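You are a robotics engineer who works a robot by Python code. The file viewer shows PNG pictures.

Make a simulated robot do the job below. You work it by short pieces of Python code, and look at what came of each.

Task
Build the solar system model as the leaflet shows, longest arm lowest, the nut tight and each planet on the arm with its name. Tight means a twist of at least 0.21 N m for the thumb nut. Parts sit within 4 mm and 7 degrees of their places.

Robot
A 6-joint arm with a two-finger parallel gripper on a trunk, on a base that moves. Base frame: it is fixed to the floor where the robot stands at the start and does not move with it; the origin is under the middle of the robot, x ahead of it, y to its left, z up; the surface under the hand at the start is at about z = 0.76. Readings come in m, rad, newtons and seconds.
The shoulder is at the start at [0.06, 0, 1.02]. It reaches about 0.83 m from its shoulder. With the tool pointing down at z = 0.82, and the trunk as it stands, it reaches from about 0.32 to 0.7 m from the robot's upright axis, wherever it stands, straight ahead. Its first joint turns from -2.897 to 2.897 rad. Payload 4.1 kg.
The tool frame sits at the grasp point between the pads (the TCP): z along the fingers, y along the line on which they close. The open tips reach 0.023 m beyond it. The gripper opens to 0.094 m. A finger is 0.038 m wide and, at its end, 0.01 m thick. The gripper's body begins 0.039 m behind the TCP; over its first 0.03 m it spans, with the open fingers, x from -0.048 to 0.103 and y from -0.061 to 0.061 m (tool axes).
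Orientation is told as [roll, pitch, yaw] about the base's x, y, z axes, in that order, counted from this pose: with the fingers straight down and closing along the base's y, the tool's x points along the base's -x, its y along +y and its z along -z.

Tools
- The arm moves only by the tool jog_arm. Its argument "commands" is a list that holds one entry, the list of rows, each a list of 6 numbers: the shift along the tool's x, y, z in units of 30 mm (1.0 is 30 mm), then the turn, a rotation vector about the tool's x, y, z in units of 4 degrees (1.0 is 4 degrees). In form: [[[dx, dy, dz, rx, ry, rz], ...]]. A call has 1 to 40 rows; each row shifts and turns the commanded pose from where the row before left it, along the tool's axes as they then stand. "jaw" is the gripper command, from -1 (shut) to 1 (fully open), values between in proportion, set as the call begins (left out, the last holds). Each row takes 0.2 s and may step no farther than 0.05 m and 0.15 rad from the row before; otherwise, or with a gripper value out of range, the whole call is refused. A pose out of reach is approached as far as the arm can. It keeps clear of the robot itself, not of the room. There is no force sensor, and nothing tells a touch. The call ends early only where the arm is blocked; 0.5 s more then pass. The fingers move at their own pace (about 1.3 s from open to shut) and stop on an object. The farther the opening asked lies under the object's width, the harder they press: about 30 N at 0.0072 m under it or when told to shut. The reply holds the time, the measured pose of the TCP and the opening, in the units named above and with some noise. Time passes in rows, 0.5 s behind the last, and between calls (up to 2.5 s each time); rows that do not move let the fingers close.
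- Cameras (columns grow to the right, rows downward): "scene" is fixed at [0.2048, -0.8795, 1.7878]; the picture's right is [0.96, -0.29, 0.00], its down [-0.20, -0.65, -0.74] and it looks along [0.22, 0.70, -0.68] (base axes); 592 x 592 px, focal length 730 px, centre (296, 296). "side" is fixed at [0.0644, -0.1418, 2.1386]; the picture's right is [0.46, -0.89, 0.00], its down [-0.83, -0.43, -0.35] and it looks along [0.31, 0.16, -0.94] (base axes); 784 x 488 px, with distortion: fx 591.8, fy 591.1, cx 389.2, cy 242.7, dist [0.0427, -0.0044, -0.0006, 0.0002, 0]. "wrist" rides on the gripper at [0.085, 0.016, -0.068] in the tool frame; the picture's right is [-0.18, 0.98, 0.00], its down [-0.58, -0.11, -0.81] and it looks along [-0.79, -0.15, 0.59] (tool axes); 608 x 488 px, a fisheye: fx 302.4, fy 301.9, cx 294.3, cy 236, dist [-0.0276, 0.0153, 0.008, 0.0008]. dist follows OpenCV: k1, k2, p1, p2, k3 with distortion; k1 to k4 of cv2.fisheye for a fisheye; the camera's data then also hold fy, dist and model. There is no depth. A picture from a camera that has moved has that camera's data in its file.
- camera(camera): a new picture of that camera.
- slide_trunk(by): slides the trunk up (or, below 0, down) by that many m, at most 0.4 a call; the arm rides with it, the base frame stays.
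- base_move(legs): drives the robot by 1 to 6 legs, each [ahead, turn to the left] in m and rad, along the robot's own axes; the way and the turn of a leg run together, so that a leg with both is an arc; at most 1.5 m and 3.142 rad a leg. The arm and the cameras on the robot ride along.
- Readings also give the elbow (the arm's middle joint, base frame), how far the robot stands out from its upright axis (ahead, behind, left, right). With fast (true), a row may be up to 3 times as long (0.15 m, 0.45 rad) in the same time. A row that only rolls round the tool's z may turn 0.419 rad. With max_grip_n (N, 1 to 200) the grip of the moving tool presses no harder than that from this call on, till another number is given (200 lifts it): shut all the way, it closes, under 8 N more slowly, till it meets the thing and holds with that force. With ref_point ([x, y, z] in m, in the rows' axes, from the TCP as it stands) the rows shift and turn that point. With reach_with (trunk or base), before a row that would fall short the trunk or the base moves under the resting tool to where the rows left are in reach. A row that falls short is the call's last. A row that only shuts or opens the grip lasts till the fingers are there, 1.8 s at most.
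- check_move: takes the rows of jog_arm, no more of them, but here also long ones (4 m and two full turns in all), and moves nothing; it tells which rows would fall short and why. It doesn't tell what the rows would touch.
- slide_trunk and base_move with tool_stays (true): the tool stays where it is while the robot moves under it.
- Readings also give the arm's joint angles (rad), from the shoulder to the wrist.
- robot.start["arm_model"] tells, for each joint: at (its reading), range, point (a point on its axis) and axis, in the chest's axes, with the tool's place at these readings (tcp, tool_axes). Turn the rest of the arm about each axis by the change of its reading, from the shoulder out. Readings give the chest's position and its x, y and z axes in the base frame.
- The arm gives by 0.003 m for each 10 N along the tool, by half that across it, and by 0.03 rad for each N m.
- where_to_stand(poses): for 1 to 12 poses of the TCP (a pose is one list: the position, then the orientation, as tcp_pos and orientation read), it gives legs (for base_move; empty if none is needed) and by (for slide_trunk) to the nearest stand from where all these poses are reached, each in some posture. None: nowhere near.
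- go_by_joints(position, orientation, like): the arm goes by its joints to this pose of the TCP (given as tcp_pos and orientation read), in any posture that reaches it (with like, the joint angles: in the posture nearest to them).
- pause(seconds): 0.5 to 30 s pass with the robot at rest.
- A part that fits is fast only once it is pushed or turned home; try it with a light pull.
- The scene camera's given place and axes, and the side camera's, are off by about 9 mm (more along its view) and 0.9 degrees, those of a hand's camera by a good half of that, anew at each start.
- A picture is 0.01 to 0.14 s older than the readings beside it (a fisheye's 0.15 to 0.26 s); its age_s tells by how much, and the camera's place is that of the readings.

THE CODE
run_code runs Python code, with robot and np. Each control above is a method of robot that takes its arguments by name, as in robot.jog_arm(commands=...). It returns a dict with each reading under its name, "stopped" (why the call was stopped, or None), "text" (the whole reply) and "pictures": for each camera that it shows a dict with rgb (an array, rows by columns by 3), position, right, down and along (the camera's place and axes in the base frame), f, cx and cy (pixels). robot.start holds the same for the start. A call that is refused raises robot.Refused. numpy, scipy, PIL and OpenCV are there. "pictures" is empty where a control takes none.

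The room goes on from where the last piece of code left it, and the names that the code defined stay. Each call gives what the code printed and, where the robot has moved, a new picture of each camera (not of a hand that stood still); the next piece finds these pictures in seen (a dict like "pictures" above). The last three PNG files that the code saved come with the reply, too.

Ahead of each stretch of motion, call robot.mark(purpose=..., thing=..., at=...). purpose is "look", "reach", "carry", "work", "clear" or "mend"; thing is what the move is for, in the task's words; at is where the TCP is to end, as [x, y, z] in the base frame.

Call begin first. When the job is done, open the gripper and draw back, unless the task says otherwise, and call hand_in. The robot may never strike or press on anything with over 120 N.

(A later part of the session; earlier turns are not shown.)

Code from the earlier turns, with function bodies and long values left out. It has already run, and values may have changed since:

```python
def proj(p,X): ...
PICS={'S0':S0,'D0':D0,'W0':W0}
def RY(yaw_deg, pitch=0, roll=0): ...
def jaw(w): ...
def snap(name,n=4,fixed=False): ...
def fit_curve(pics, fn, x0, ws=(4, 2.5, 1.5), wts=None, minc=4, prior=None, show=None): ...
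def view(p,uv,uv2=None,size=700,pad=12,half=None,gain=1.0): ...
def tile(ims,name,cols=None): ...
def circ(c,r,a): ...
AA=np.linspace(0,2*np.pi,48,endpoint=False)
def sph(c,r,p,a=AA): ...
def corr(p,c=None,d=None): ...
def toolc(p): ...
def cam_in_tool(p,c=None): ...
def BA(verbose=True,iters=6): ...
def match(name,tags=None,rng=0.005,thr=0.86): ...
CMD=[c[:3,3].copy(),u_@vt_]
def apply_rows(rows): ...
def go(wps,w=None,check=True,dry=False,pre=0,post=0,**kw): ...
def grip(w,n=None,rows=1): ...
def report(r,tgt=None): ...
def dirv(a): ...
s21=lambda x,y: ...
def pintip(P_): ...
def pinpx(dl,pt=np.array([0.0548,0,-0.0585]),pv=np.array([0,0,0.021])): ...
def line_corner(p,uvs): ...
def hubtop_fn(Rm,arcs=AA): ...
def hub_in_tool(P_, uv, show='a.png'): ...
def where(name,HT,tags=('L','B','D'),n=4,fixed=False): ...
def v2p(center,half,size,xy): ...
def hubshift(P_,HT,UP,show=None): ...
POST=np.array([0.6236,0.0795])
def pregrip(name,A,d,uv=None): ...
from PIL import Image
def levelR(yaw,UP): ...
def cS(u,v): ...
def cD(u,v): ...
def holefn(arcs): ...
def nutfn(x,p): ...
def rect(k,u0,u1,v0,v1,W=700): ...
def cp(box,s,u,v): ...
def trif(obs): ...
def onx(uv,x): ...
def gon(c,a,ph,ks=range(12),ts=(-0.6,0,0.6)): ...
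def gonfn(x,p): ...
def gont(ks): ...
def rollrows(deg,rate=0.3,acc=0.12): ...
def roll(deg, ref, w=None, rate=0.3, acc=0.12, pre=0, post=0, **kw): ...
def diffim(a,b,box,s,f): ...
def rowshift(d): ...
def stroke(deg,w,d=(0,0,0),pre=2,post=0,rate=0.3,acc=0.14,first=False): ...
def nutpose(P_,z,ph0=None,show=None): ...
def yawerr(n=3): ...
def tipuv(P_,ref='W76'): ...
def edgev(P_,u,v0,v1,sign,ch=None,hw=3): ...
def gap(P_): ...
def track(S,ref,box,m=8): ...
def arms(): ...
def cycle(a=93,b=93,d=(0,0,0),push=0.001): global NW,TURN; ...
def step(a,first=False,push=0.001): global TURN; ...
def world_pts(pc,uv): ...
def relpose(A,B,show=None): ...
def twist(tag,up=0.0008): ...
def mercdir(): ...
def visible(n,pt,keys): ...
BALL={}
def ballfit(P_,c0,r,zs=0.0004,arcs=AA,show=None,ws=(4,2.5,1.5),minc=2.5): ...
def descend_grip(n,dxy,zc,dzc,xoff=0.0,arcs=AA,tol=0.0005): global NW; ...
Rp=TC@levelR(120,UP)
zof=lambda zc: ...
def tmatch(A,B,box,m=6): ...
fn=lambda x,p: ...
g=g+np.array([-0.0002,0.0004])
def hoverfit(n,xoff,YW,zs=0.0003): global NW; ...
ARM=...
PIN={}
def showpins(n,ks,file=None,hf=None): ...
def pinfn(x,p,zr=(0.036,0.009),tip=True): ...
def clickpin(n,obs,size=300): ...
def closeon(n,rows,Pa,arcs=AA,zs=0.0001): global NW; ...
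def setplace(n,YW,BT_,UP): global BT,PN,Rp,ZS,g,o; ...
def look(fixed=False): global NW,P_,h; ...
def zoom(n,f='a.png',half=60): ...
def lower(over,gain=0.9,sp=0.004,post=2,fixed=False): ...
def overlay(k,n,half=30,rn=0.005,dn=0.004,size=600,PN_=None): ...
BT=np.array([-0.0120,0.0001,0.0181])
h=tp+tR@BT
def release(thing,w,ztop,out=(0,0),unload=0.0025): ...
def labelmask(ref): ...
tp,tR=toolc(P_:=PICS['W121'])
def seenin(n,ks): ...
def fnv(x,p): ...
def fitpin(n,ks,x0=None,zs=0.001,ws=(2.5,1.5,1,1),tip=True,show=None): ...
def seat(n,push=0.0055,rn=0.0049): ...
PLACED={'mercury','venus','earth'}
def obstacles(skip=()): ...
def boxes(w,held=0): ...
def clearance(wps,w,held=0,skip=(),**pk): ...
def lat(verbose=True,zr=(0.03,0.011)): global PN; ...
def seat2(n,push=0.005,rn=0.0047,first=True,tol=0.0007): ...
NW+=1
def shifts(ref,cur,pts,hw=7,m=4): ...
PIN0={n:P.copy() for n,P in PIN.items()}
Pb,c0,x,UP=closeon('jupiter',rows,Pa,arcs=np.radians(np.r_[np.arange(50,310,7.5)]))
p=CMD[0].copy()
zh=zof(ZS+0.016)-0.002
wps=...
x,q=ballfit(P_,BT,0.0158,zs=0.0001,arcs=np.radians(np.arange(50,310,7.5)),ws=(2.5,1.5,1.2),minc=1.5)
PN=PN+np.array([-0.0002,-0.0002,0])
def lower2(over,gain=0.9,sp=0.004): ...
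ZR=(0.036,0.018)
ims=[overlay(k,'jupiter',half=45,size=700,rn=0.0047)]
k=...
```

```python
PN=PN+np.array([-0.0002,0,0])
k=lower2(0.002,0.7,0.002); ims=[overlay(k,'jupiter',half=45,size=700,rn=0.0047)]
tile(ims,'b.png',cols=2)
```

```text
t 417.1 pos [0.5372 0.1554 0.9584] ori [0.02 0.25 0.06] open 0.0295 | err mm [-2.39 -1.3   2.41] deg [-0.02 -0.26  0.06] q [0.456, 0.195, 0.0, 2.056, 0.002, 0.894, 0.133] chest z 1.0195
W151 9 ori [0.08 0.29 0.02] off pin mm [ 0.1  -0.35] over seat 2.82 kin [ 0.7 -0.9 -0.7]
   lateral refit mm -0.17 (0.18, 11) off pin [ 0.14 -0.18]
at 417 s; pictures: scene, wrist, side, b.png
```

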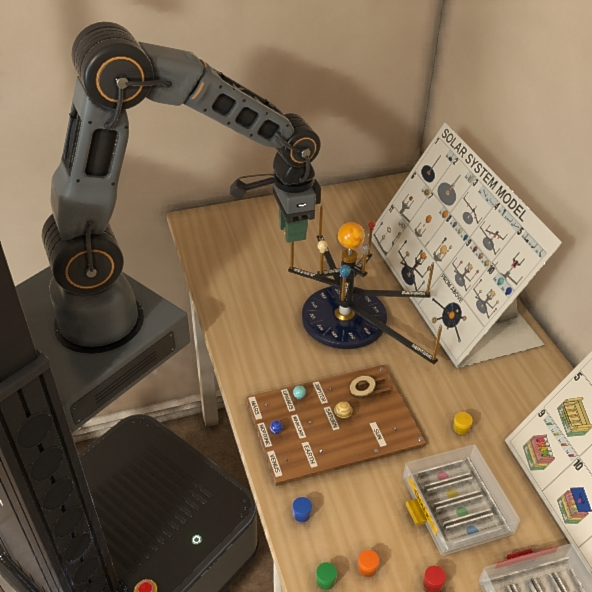

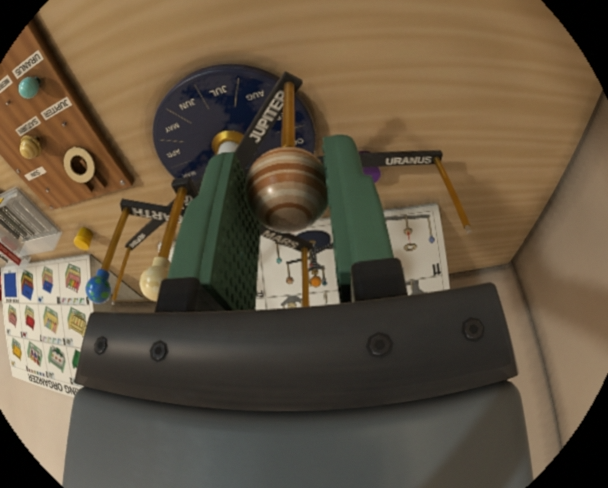

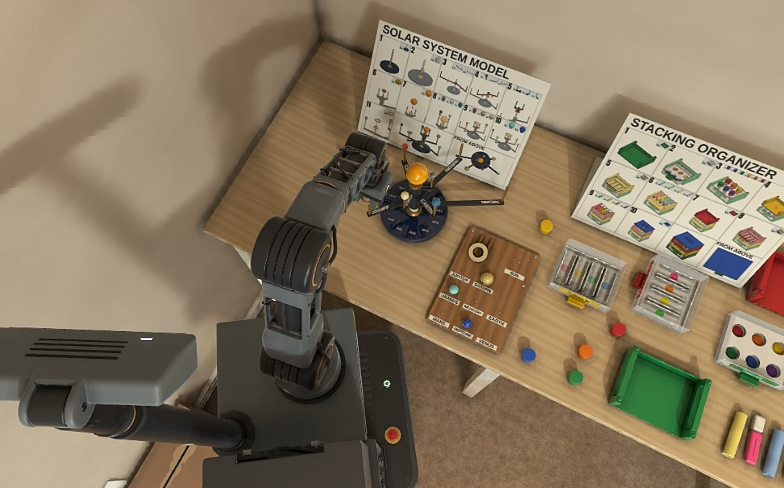

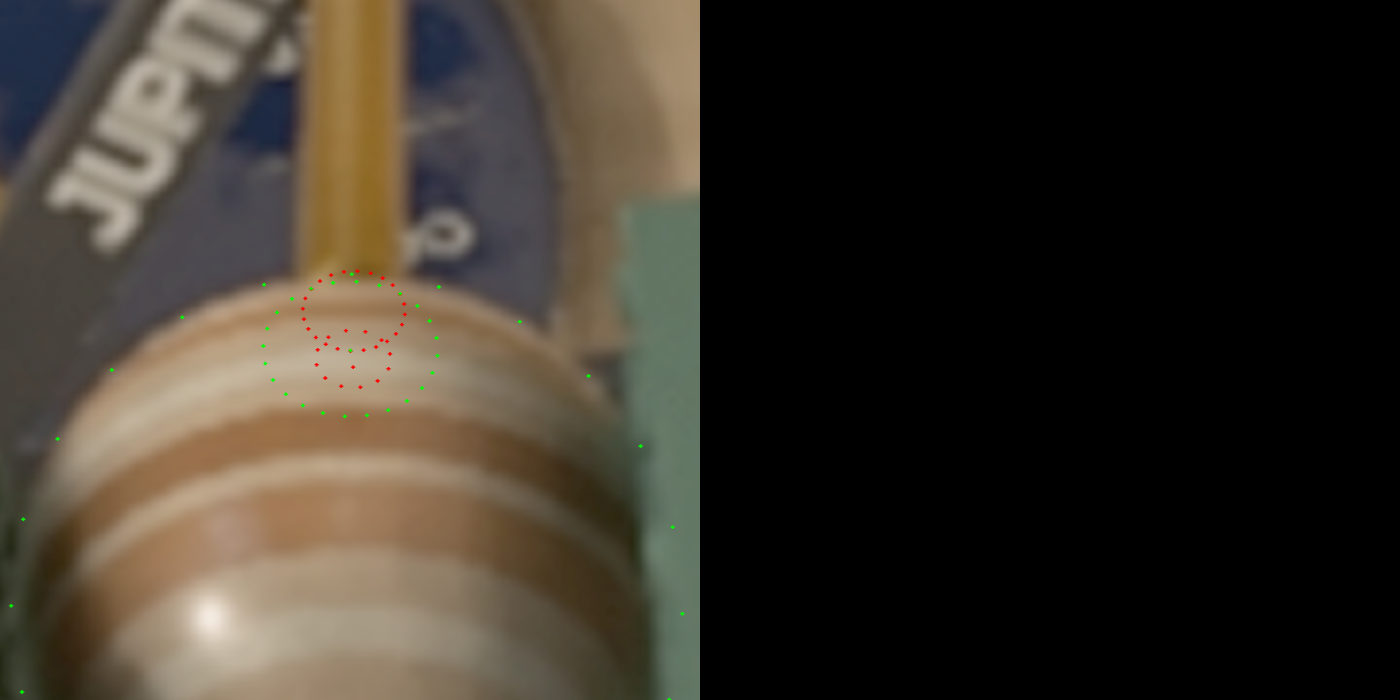

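```python
def modelmove(ref,cur):
    pts=[(n,PIN[n]-[0,0,ARM[n][3]]) for n in ('neptune','uranus','jupiter','saturn')]+[('sun',np.array([*POST,0.971])),('dial',np.array([*(POST+0.056*dirv(240)),0.772]))]
    pc=corr(ref); out={}
    for nm,P in pts:
        u,v=np.round(proj(pc,P[None])[0]).astype(int); hw=7 if nm!='sun' else 15; out[nm]=track(cur,ref,(u-hw,v-hw,u+hw+1,v+hw+1),5)
    print('   model px',out)
p=CMD[0].copy(); p[2]-=0.0058; go([(p,Rp,0.002)],post=2); k=look(True); lat(zr=(0.045,0.025)); modelmove(PICS['S149'],PICS['S'+k[1:]])
Image.fromarray(overlay(k,'jupiter',half=45,size=700,rn=0.0047)).save('b.png')
```

```text
t 418.4 pos [0.5375 0.1555 0.9551] ori [ 0.17  0.17 -0.06] open 0.0295 | err mm [-2.14 -1.21  4.88] deg [ 0.13 -0.33 -0.07] q [0.456, 0.204, 0.0, 2.061, 0.003, 0.878, 0.131] chest z 1.0196
W152 9 ori [0.28 0.3  0.02] off pin mm [ 0.63 -0.01] over seat -1.64 kin [ 0.4 -0.9  0.4]
   lateral refit mm 0.09 (0.15, 9) off pin [ 0.61 -0.1 ]
   model px {'neptune': (0.0, -0.125, 0.98), 'uranus': (0.0, 0.125, 0.99), 'jupiter': (-0.25, 0.125, 0.97), 'saturn': (0.0, -0.125, 0.99), 'sun': (0.0, 0.0, 0.99), 'dial': (0.0, 0.0, 1.0)}
at 418 s; pictures: scene, wrist, side, b.png
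```

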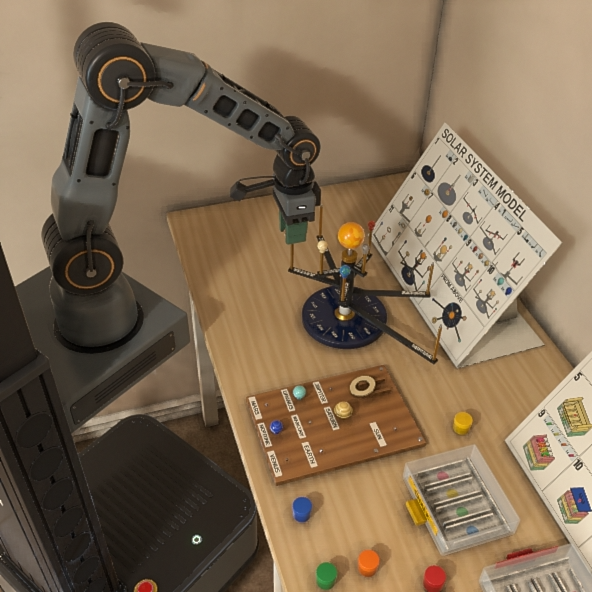

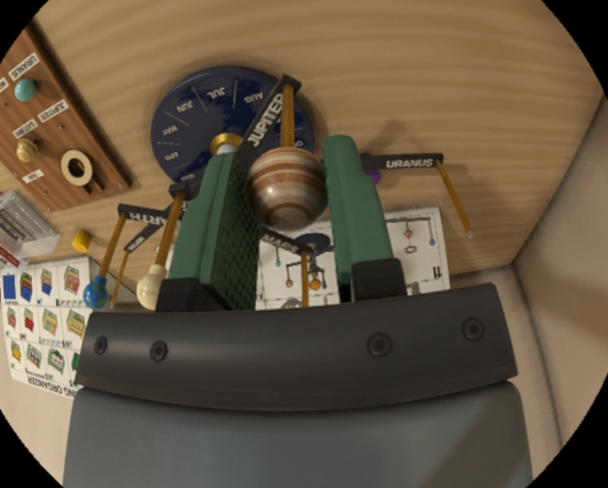

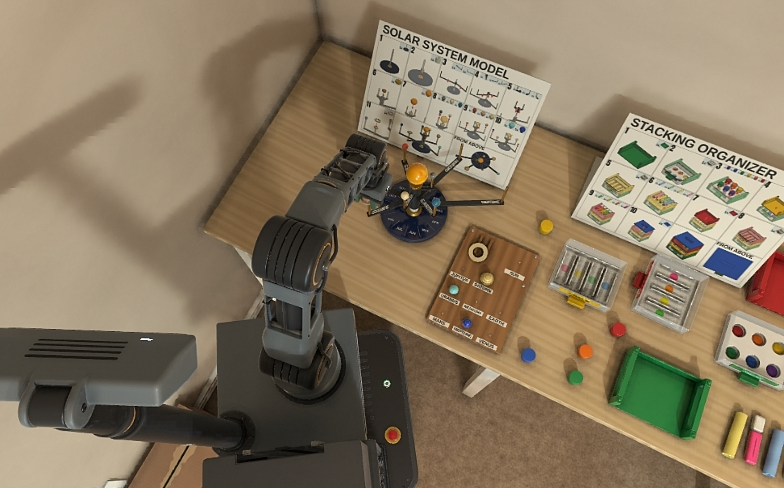

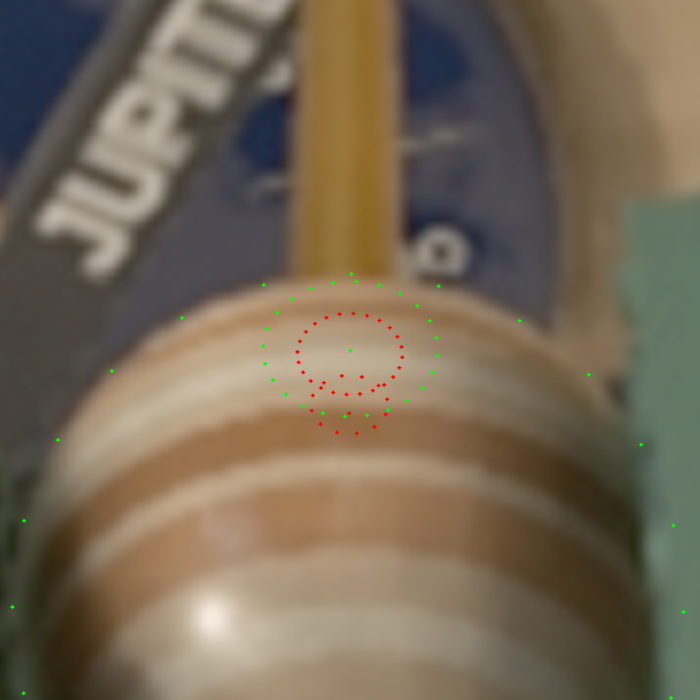

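```python
release('Jupiter',0.046,0.998,out=(-0.002,0.0)); PLACED.add('jupiter')
b=BALL['saturn']; ims=[]
for k in ['W148','W146','W138','W136','W129','W131']:
    pc=corr(PICS[k]); ims.append(view(pc,proj(pc,b[None,:3]),size=600,half=7.5/np.linalg.norm(b[:3]-pc['position']),gain=1.3))
tile(ims,'a.png',cols=3)
```

```text
t 420.6 pos [0.5343 0.1565 1.0008] ori [-0.29  0.37  0.05] open 0.0463 | err mm [-3.35 -0.19  2.83] deg [-0.32 -0.13  0.05] q [0.45, 0.12, 0.0, 2.012, -0.007, 1.014, 0.141] chest z 1.0195
at 421 s; pictures: scene, wrist, side, a.png
```

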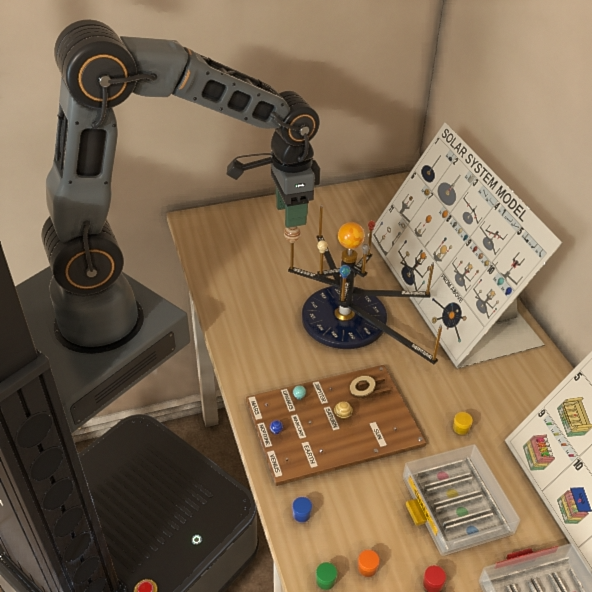

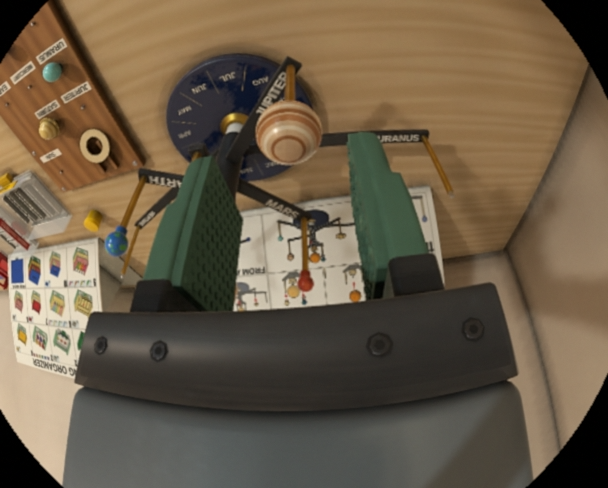

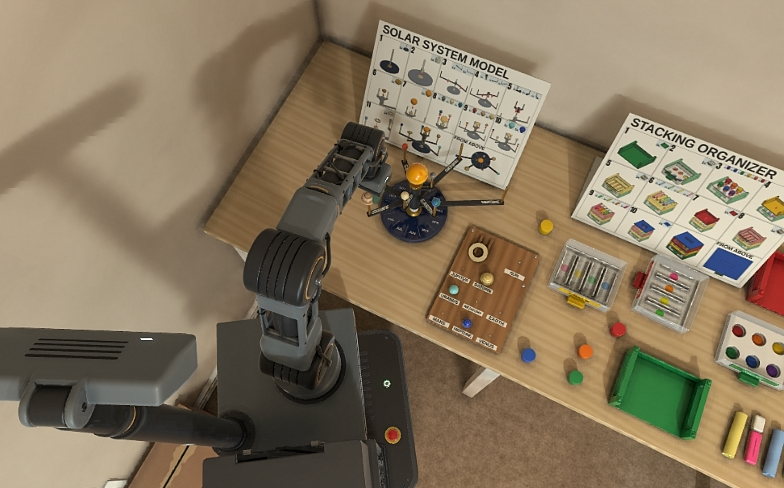

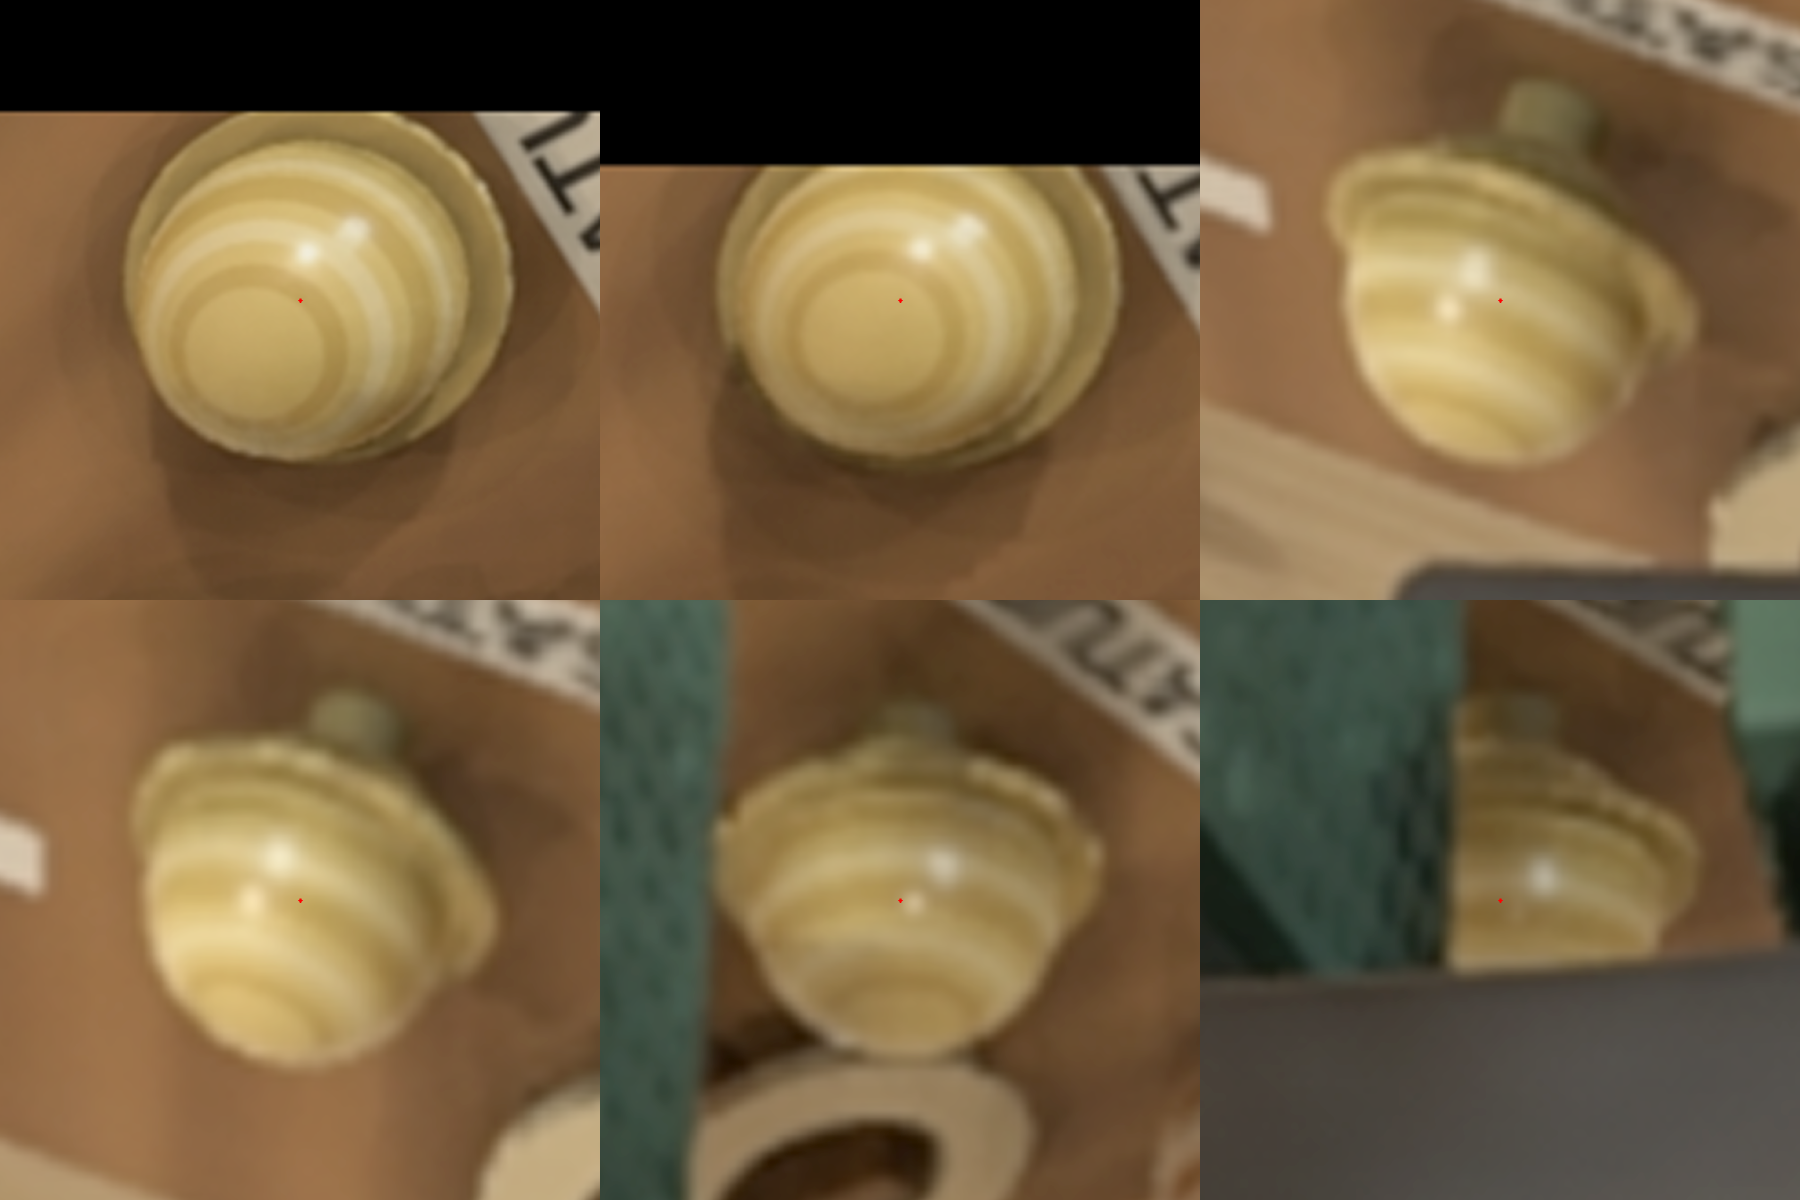

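```python
ks=['W148','W146','W138','W136','W129']
def satpts(x,p):
    # x: cx,cy,cz,r,zl,rl
    c=np.array(x[:3]); d=c-p['position']; az=np.arctan2(d[1],d[0]); el=np.arctan2(-d[2],np.hypot(d[0],d[1]))
    P1,N1=sph(c,x[3],p,AA)[:2]
    return P1,N1
def drawsat(x,ks,f):
    ims=[]
    for k in ks:
        pc=corr(PICS[k]); a=sph(np.array(x[:3]),x[3],pc,AA)[0]; b_=np.vstack([circ(np.array([x[0],x[1],x[4]]),x[5],AA)[0],circ(np.array([x[0],x[1],0.7721]),0.0045,AA[::2])[0]])
        ims.append(view(pc,proj(pc,a),proj(pc,b_),size=600,half=7.5/np.linalg.norm(np.array(x[:3])-pc['position']),gain=1.3))
    tile(ims,f,cols=3)
drawsat([0.5366,-0.157,0.7891,0.013,0.786,0.016],ks+['W131'],'a.png')
```

```text
at 421 s; pictures: a.png
```

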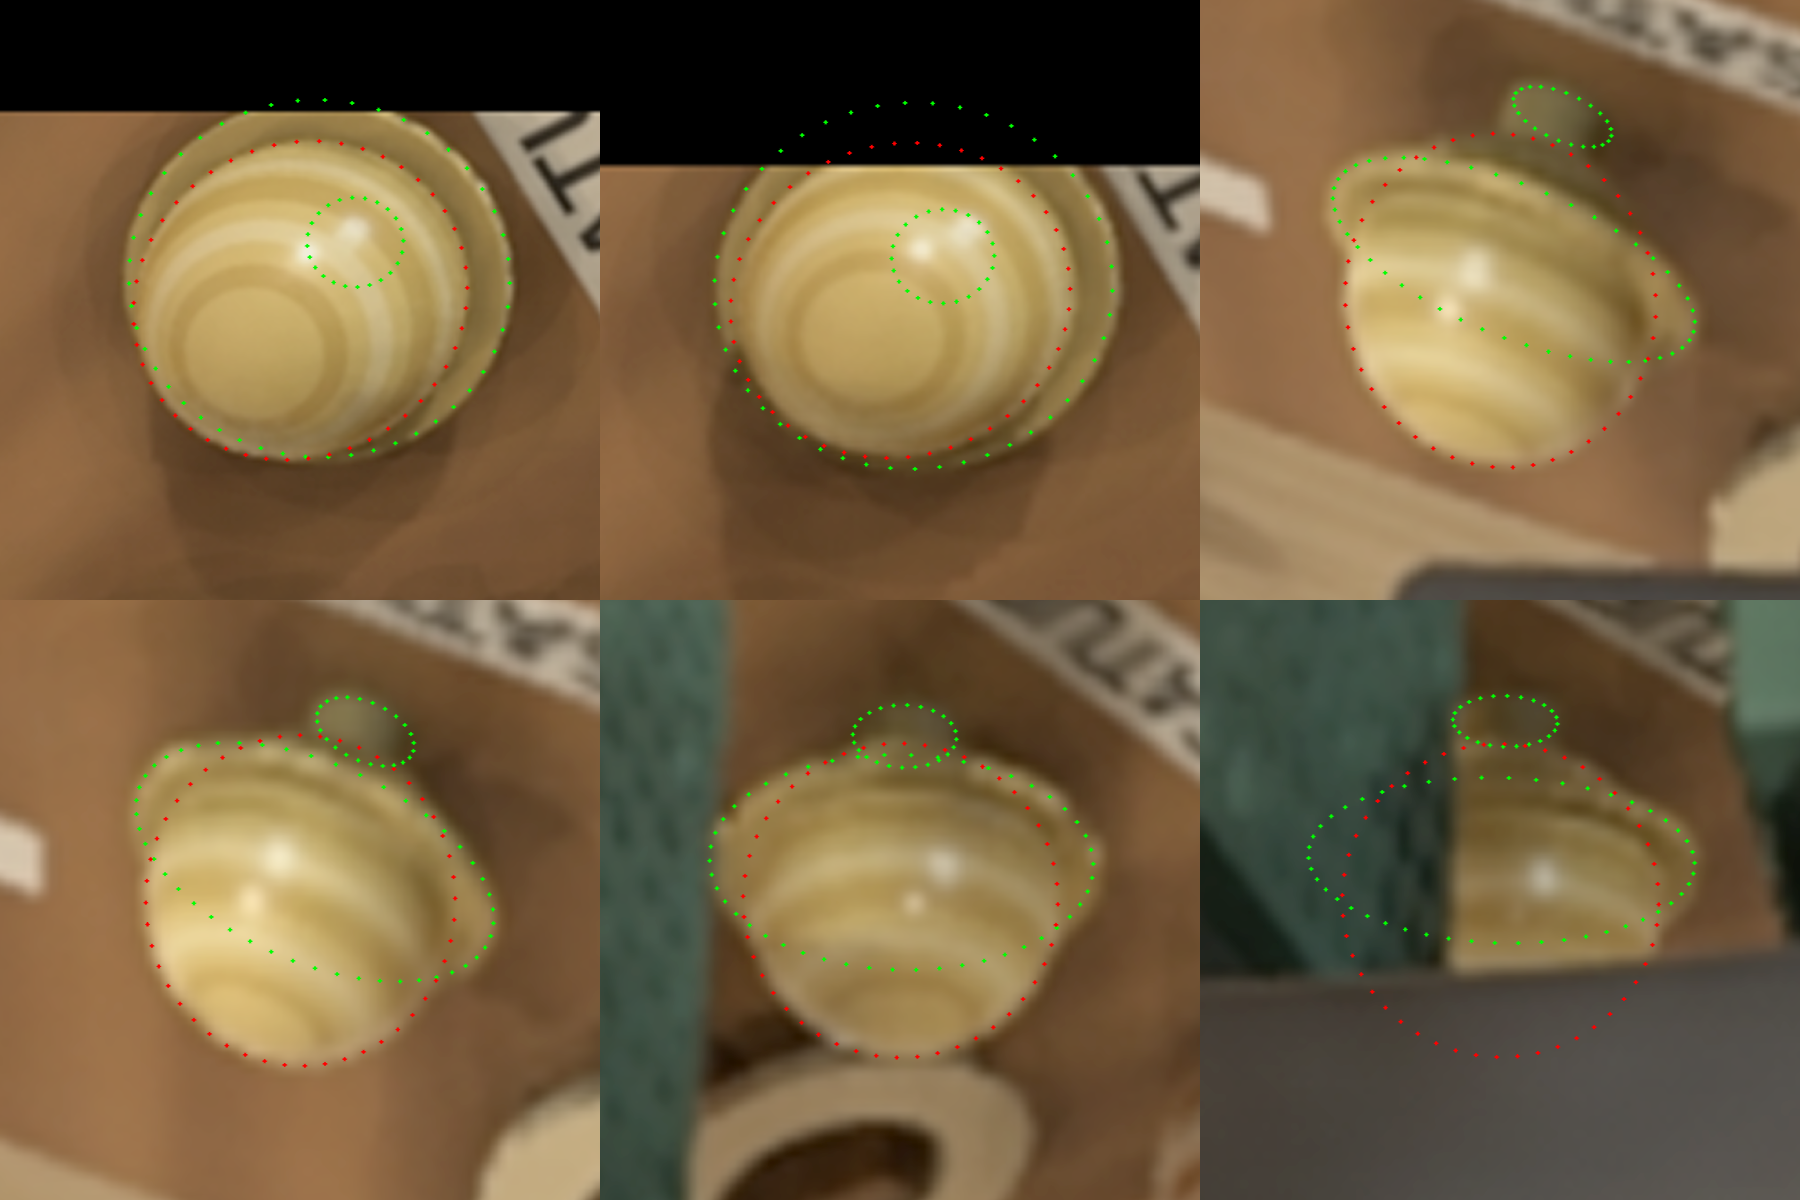

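```python
BALL['saturn']=np.array([0.5366,-0.157,0.789,0.013]); b=BALL['saturn']; YW=40
wps=[(np.array([0.505,0.07,1.008]),RY(12),0.04,0.04),(np.array([0.52,-0.11,0.97]),RY(36),0.04,0.05),(np.array([b[0],b[1],0.88]),RY(YW),0.04,0.03),(np.array([b[0],b[1],0.838]),RY(YW),0.02)]
clearance(wps,0.046)
robot.mark(purpose='reach',thing='Saturn',at=[float(b[0]),float(b[1]),0.802])
r=go(wps,post=2)
k='W%d'%NW; NW+=1; P_=snap(k,4,fixed=True); m=match(k,tags=('L','B','D')); BA(0,3); tp,tR=toolc(P_); print(k,m,np.round(tp,4))
drawsat([0.5366,-0.157,0.789,0.013,0.786,0.016],[k],'a.png')
```

```text
15 rows; nearest: [((0.0177, 14), ('finger', 'saturn on board')), ((0.0237, 2), ('finger', 'venus')), ((0.0242, 1), ('finger', 'jupiter')), ((0.052, 5), ('finger', 'earth')), ((0.0611, 1), ('box', 'sun')), ((0.0662, 0), ('body', 'sun'))]
t 424.1 pos [ 0.5357 -0.1599  0.8416] ori [-0.23  0.07 40.26] open 0.0463 | err mm [-0.89 -2.93  3.56] deg [-0.22 -0.09  0.26] q [1.203, 0.63, 0.0, 1.808, 0.0, 0.7, -1.316] chest z 1.0195
W153 10 [ 0.5353 -0.1586  0.8411]
at 424 s; pictures: scene, wrist, side, a.png
```

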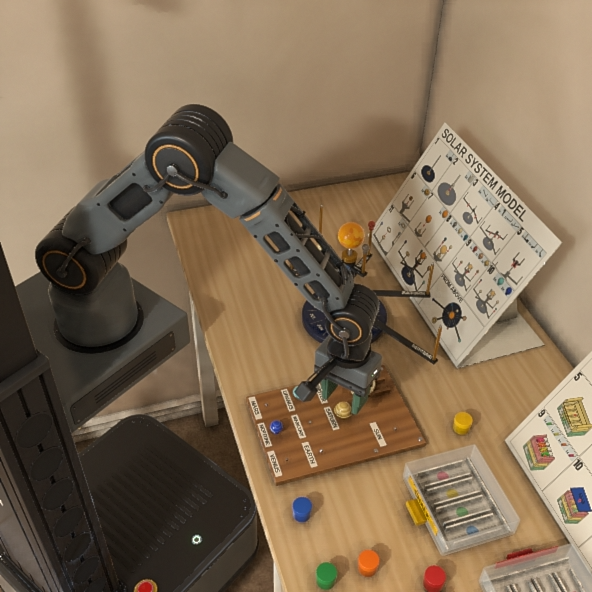

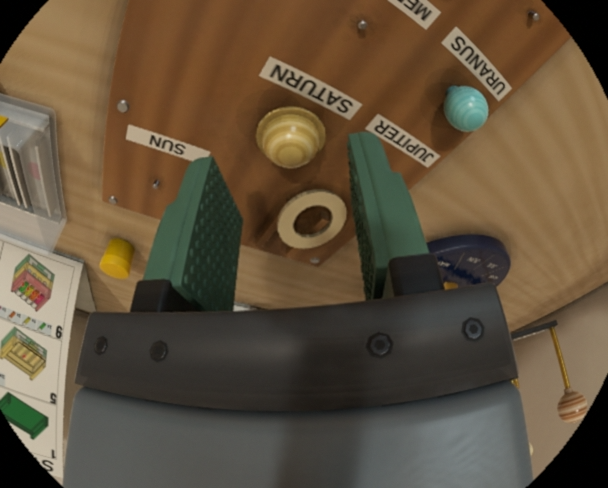

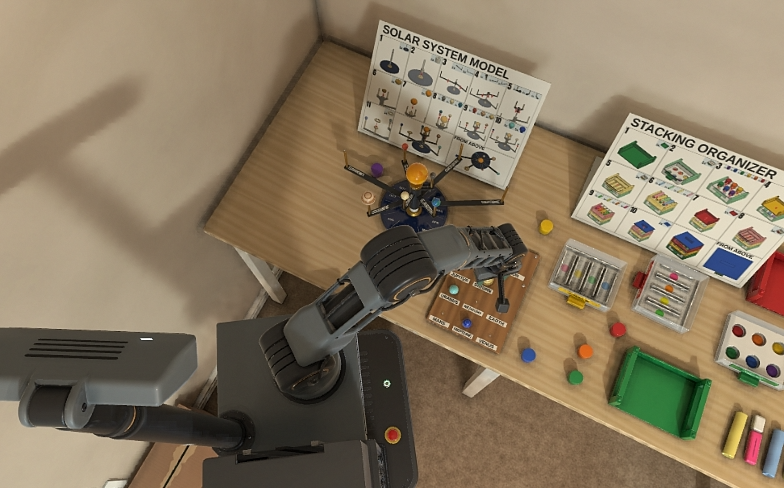

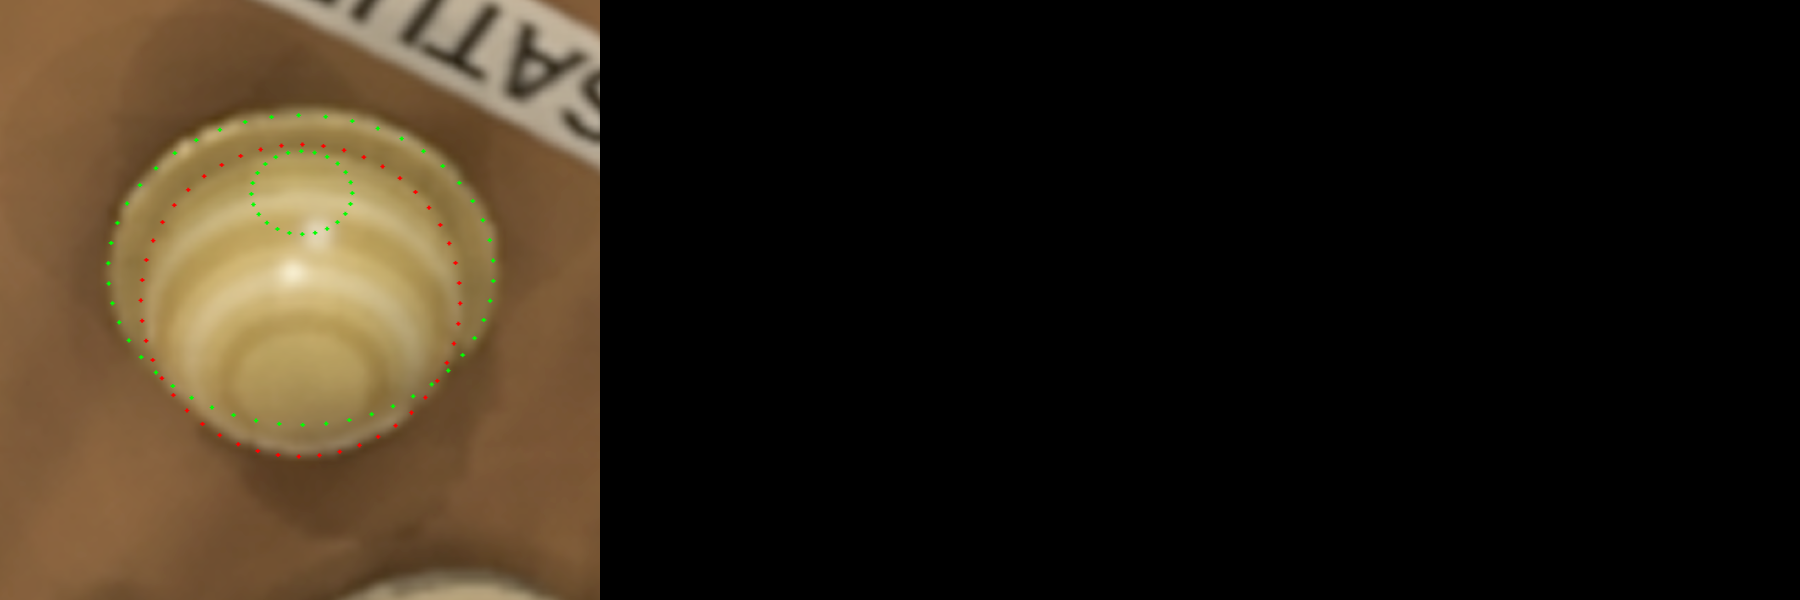

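```python
def satfn(c,up,p,dl=0.0037,rl=0.016,an=np.radians(np.arange(-70,71,7.)),ab=np.radians(np.arange(225,316,7.5))):
    c=np.array(c); up=np.array(up,float); up/=np.linalg.norm(up); d=c-p['position']; D=np.linalg.norm(d); d/=D
    u=np.cross(d,up); u/=np.linalg.norm(u); v=np.cross(u,d); f=np.cross(up,u)   # f: horizontal, away from the camera
    N1=-np.cos(an)[:,None]*f+np.sin(an)[:,None]*u; P1=c-dl*up+rl*N1; T1=np.cross(up,N1)
    a=ab-np.pi; N2=np.cos(a)[:,None]*u+np.sin(a)[:,None]*v; r_=0.013; P2=c-d*r_*r_/D+N2*r_*np.sqrt(1-r_*r_/D/D); T2=np.cross(d,N2)
    return np.vstack([P1,P2]),(np.vstack([N1,N2]),np.vstack([T1,T2]))
def satfit(P,c0,up,zs=0.00005,show='b.png',an=np.radians(np.arange(-63,64,7.))):
    ct=cam_in_tool(P); return fit_curve(ct,lambda x,p: satfn(x,up,p,an=an),c0,ws=(3,2,1.2),minc=2,prior=[1,1,zs],show=show)
dxy=b[:2]-tp[:2]; p=CMD[0].copy(); p[:2]+=dxy; print(dxy)
r=go([(np.array([p[0],p[1],0.786+0.0165-0.003]),None,0.012)],post=2)
k='W%d'%NW; NW+=1; Pa=snap(k,4); m=match(k,tags=('L','B','D')); BA(0,3); tp,tR=toolc(Pa)
c0=tR.T@(b[:3]-tp); x,q=satfit(Pa,c0,tR.T@[0,0,1.]); print(k,m,'expected',np.round(c0*1000,2),'seen',np.round(x*1000,2),q)
```

```text
[0.0013 0.0016]
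t 425.6 pos [ 0.5373 -0.1566  0.8028] ori [-0.31 -0.01 40.26] open 0.0463 | err mm [-0.61 -1.16  3.3 ] deg [-0.23 -0.21  0.26] q [1.199, 0.719, 0.0, 1.799, 0.0, 0.621, -1.314] chest z 1.0195
W154 10 expected [-0.38  0.89 12.8 ] seen [-0.55  1.22 12.85] (0.1, 32)
at 426 s; pictures: scene, wrist, side, b.png
```

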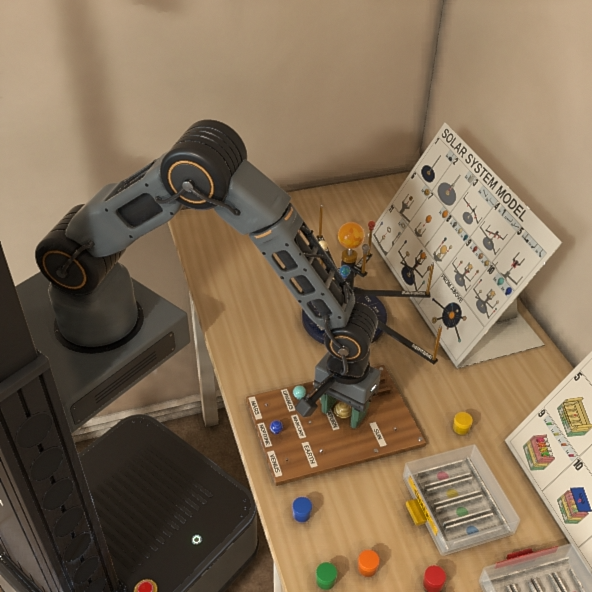

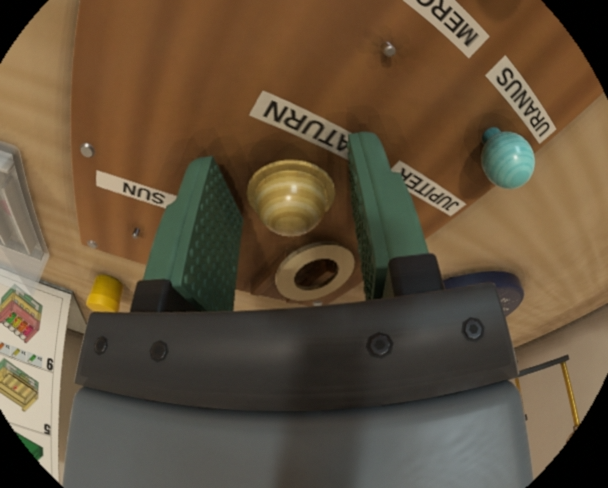

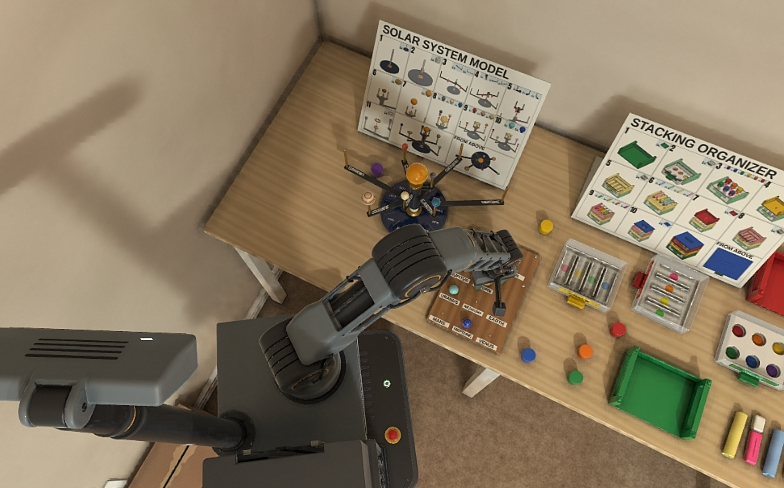

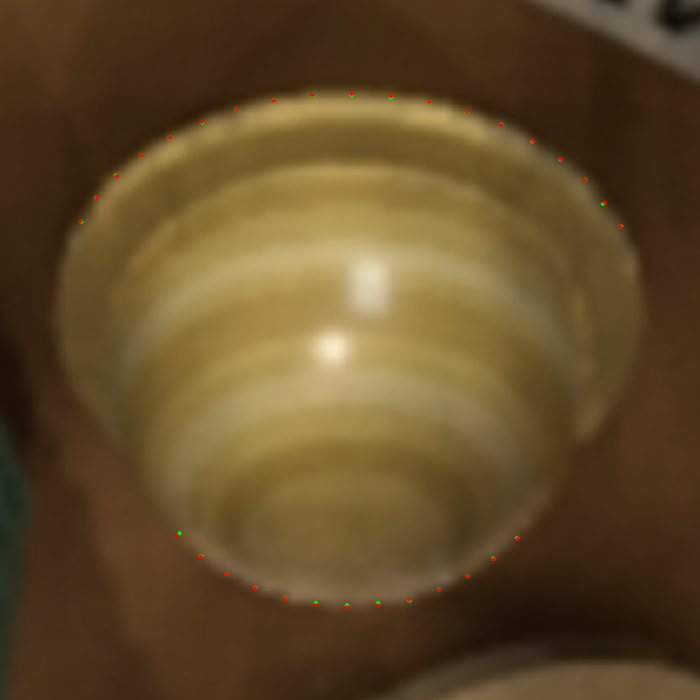

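```python
rows=[[0.,float(0.8*x[1]/0.03),0.,0.,0.,0.],[0.]*6,[0.]*6]
r=robot.jog_arm(commands=[rows],jaw=jaw(0.0)); apply_rows(rows); report(r,CMD)
if r['opening']>0.032: r=grip(0.0)
k='W%d'%NW; NW+=1; Pb=snap(k,6); m=match(k,tags=('L','B','D')); BA(0,3); tp,tR=toolc(Pb); UP=tR.T@[0,0,1.]
c0=tR.T@(b[:3]-tp); x,q=satfit(Pb,[c0[0],0,c0[2]],UP,an=np.radians(np.arange(-49,50,7.))); print(k,m,'expected',np.round(c0*1000,2),'seen',np.round(x*1000,2),q,UP)
tile([view(P,proj(cam_in_tool(Pb),c0[None]),size=700,half=56,gain=1.5) for P in (Pa,Pb)],'a.png',cols=2)
```

```text
t 427.0 pos [ 0.5362 -0.1564  0.8029] ori [-0.23  0.01 40.38] open 0.0305 | err mm [-1.06 -1.79  3.36] deg [-0.18 -0.14  0.38] q [1.197, 0.716, 0.0, 1.805, 0.0, 0.618, -1.311] chest z 1.0195
W155 10 expected [ 0.08 -0.53 13.11] seen [-0.12  0.1  13.39] (0.12, 28) [ 0.0001 -0.0039 -1.    ]
at 427 s; pictures: scene, wrist, side, b.png, a.png
```

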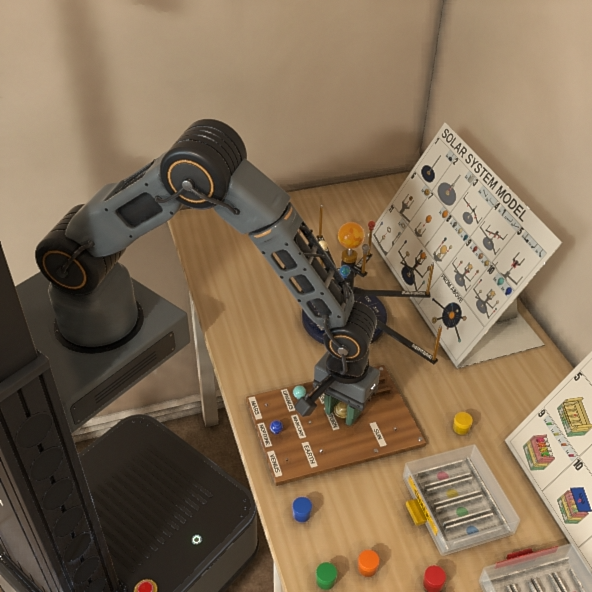

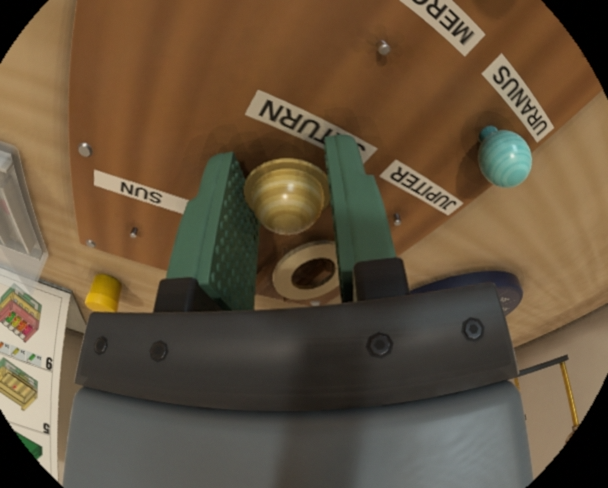

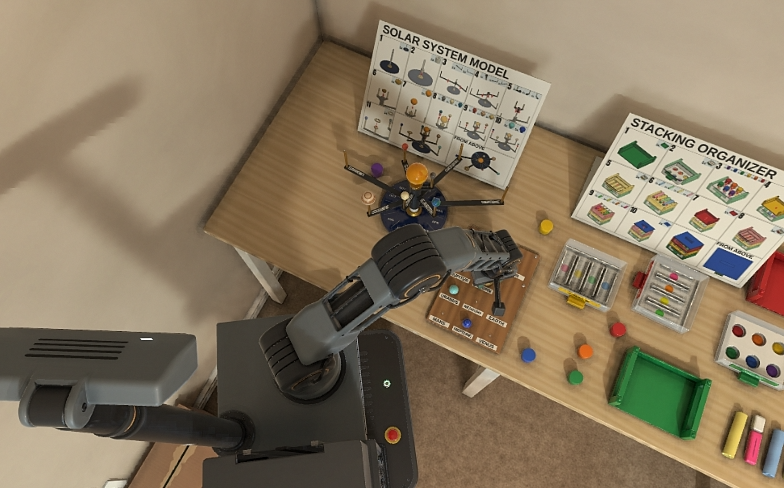

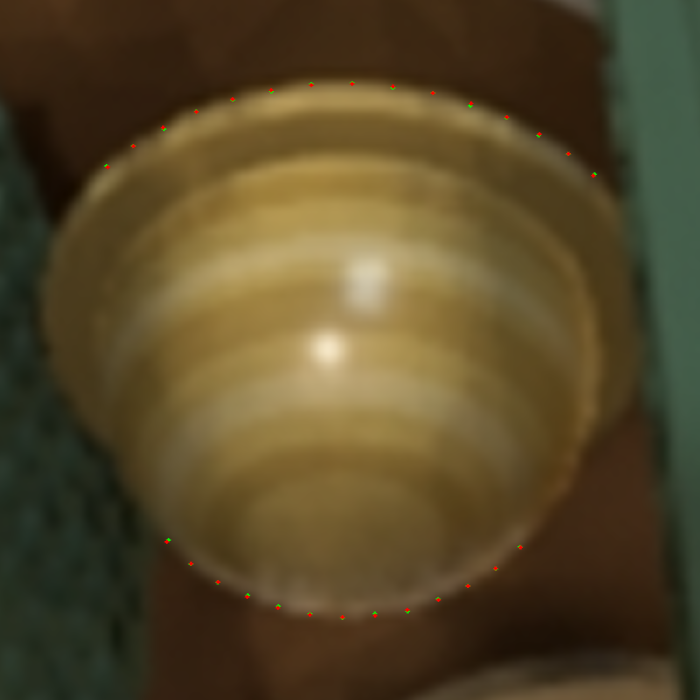

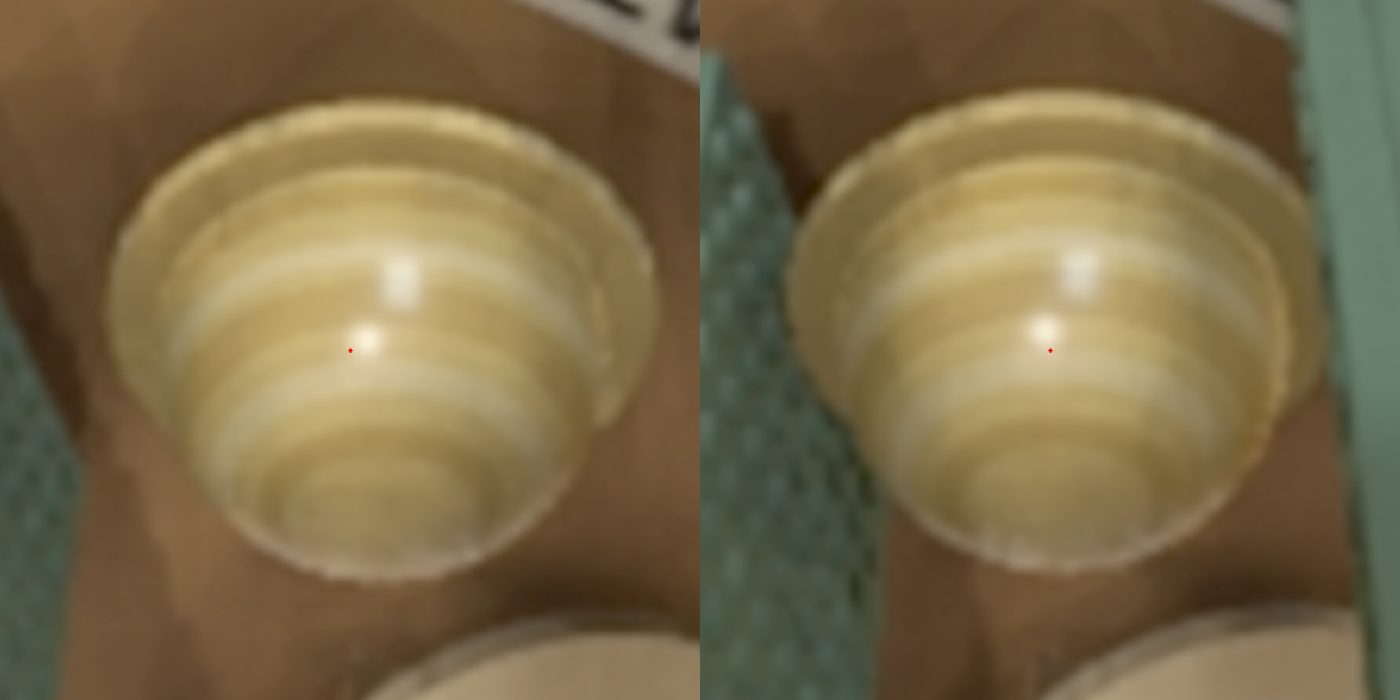

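```python
BTs=[-0.0001,0.0001,0.0134]; UPs=UP.copy(); Ps0=Pb
xs=fitpin('saturn',['W113','W120','W132','W133','W139','W140'],x0=PIN0['saturn']+[0,0.0005,0.001],zs=0.00005,tip=False,show='a.png')
xn=fitpin('neptune',['W124','W125','W132','W133','W134','W146'][:5],x0=PIN0['neptune']+[0,0,0.0007],zs=0.00005,tip=False,show='b.png')
```

```text
saturn [0.7706 0.0285 0.913 ] (0.09, 84) d [ 0.24 -0.76  1.  ] L 0.1556 az -19.11
neptune [ 0.7222 -0.1089  0.8951] (0.06, 70) d [-2.53  0.99  0.7 ] L 0.2127 az -62.37
at 427 s; pictures: a.png, b.png
```

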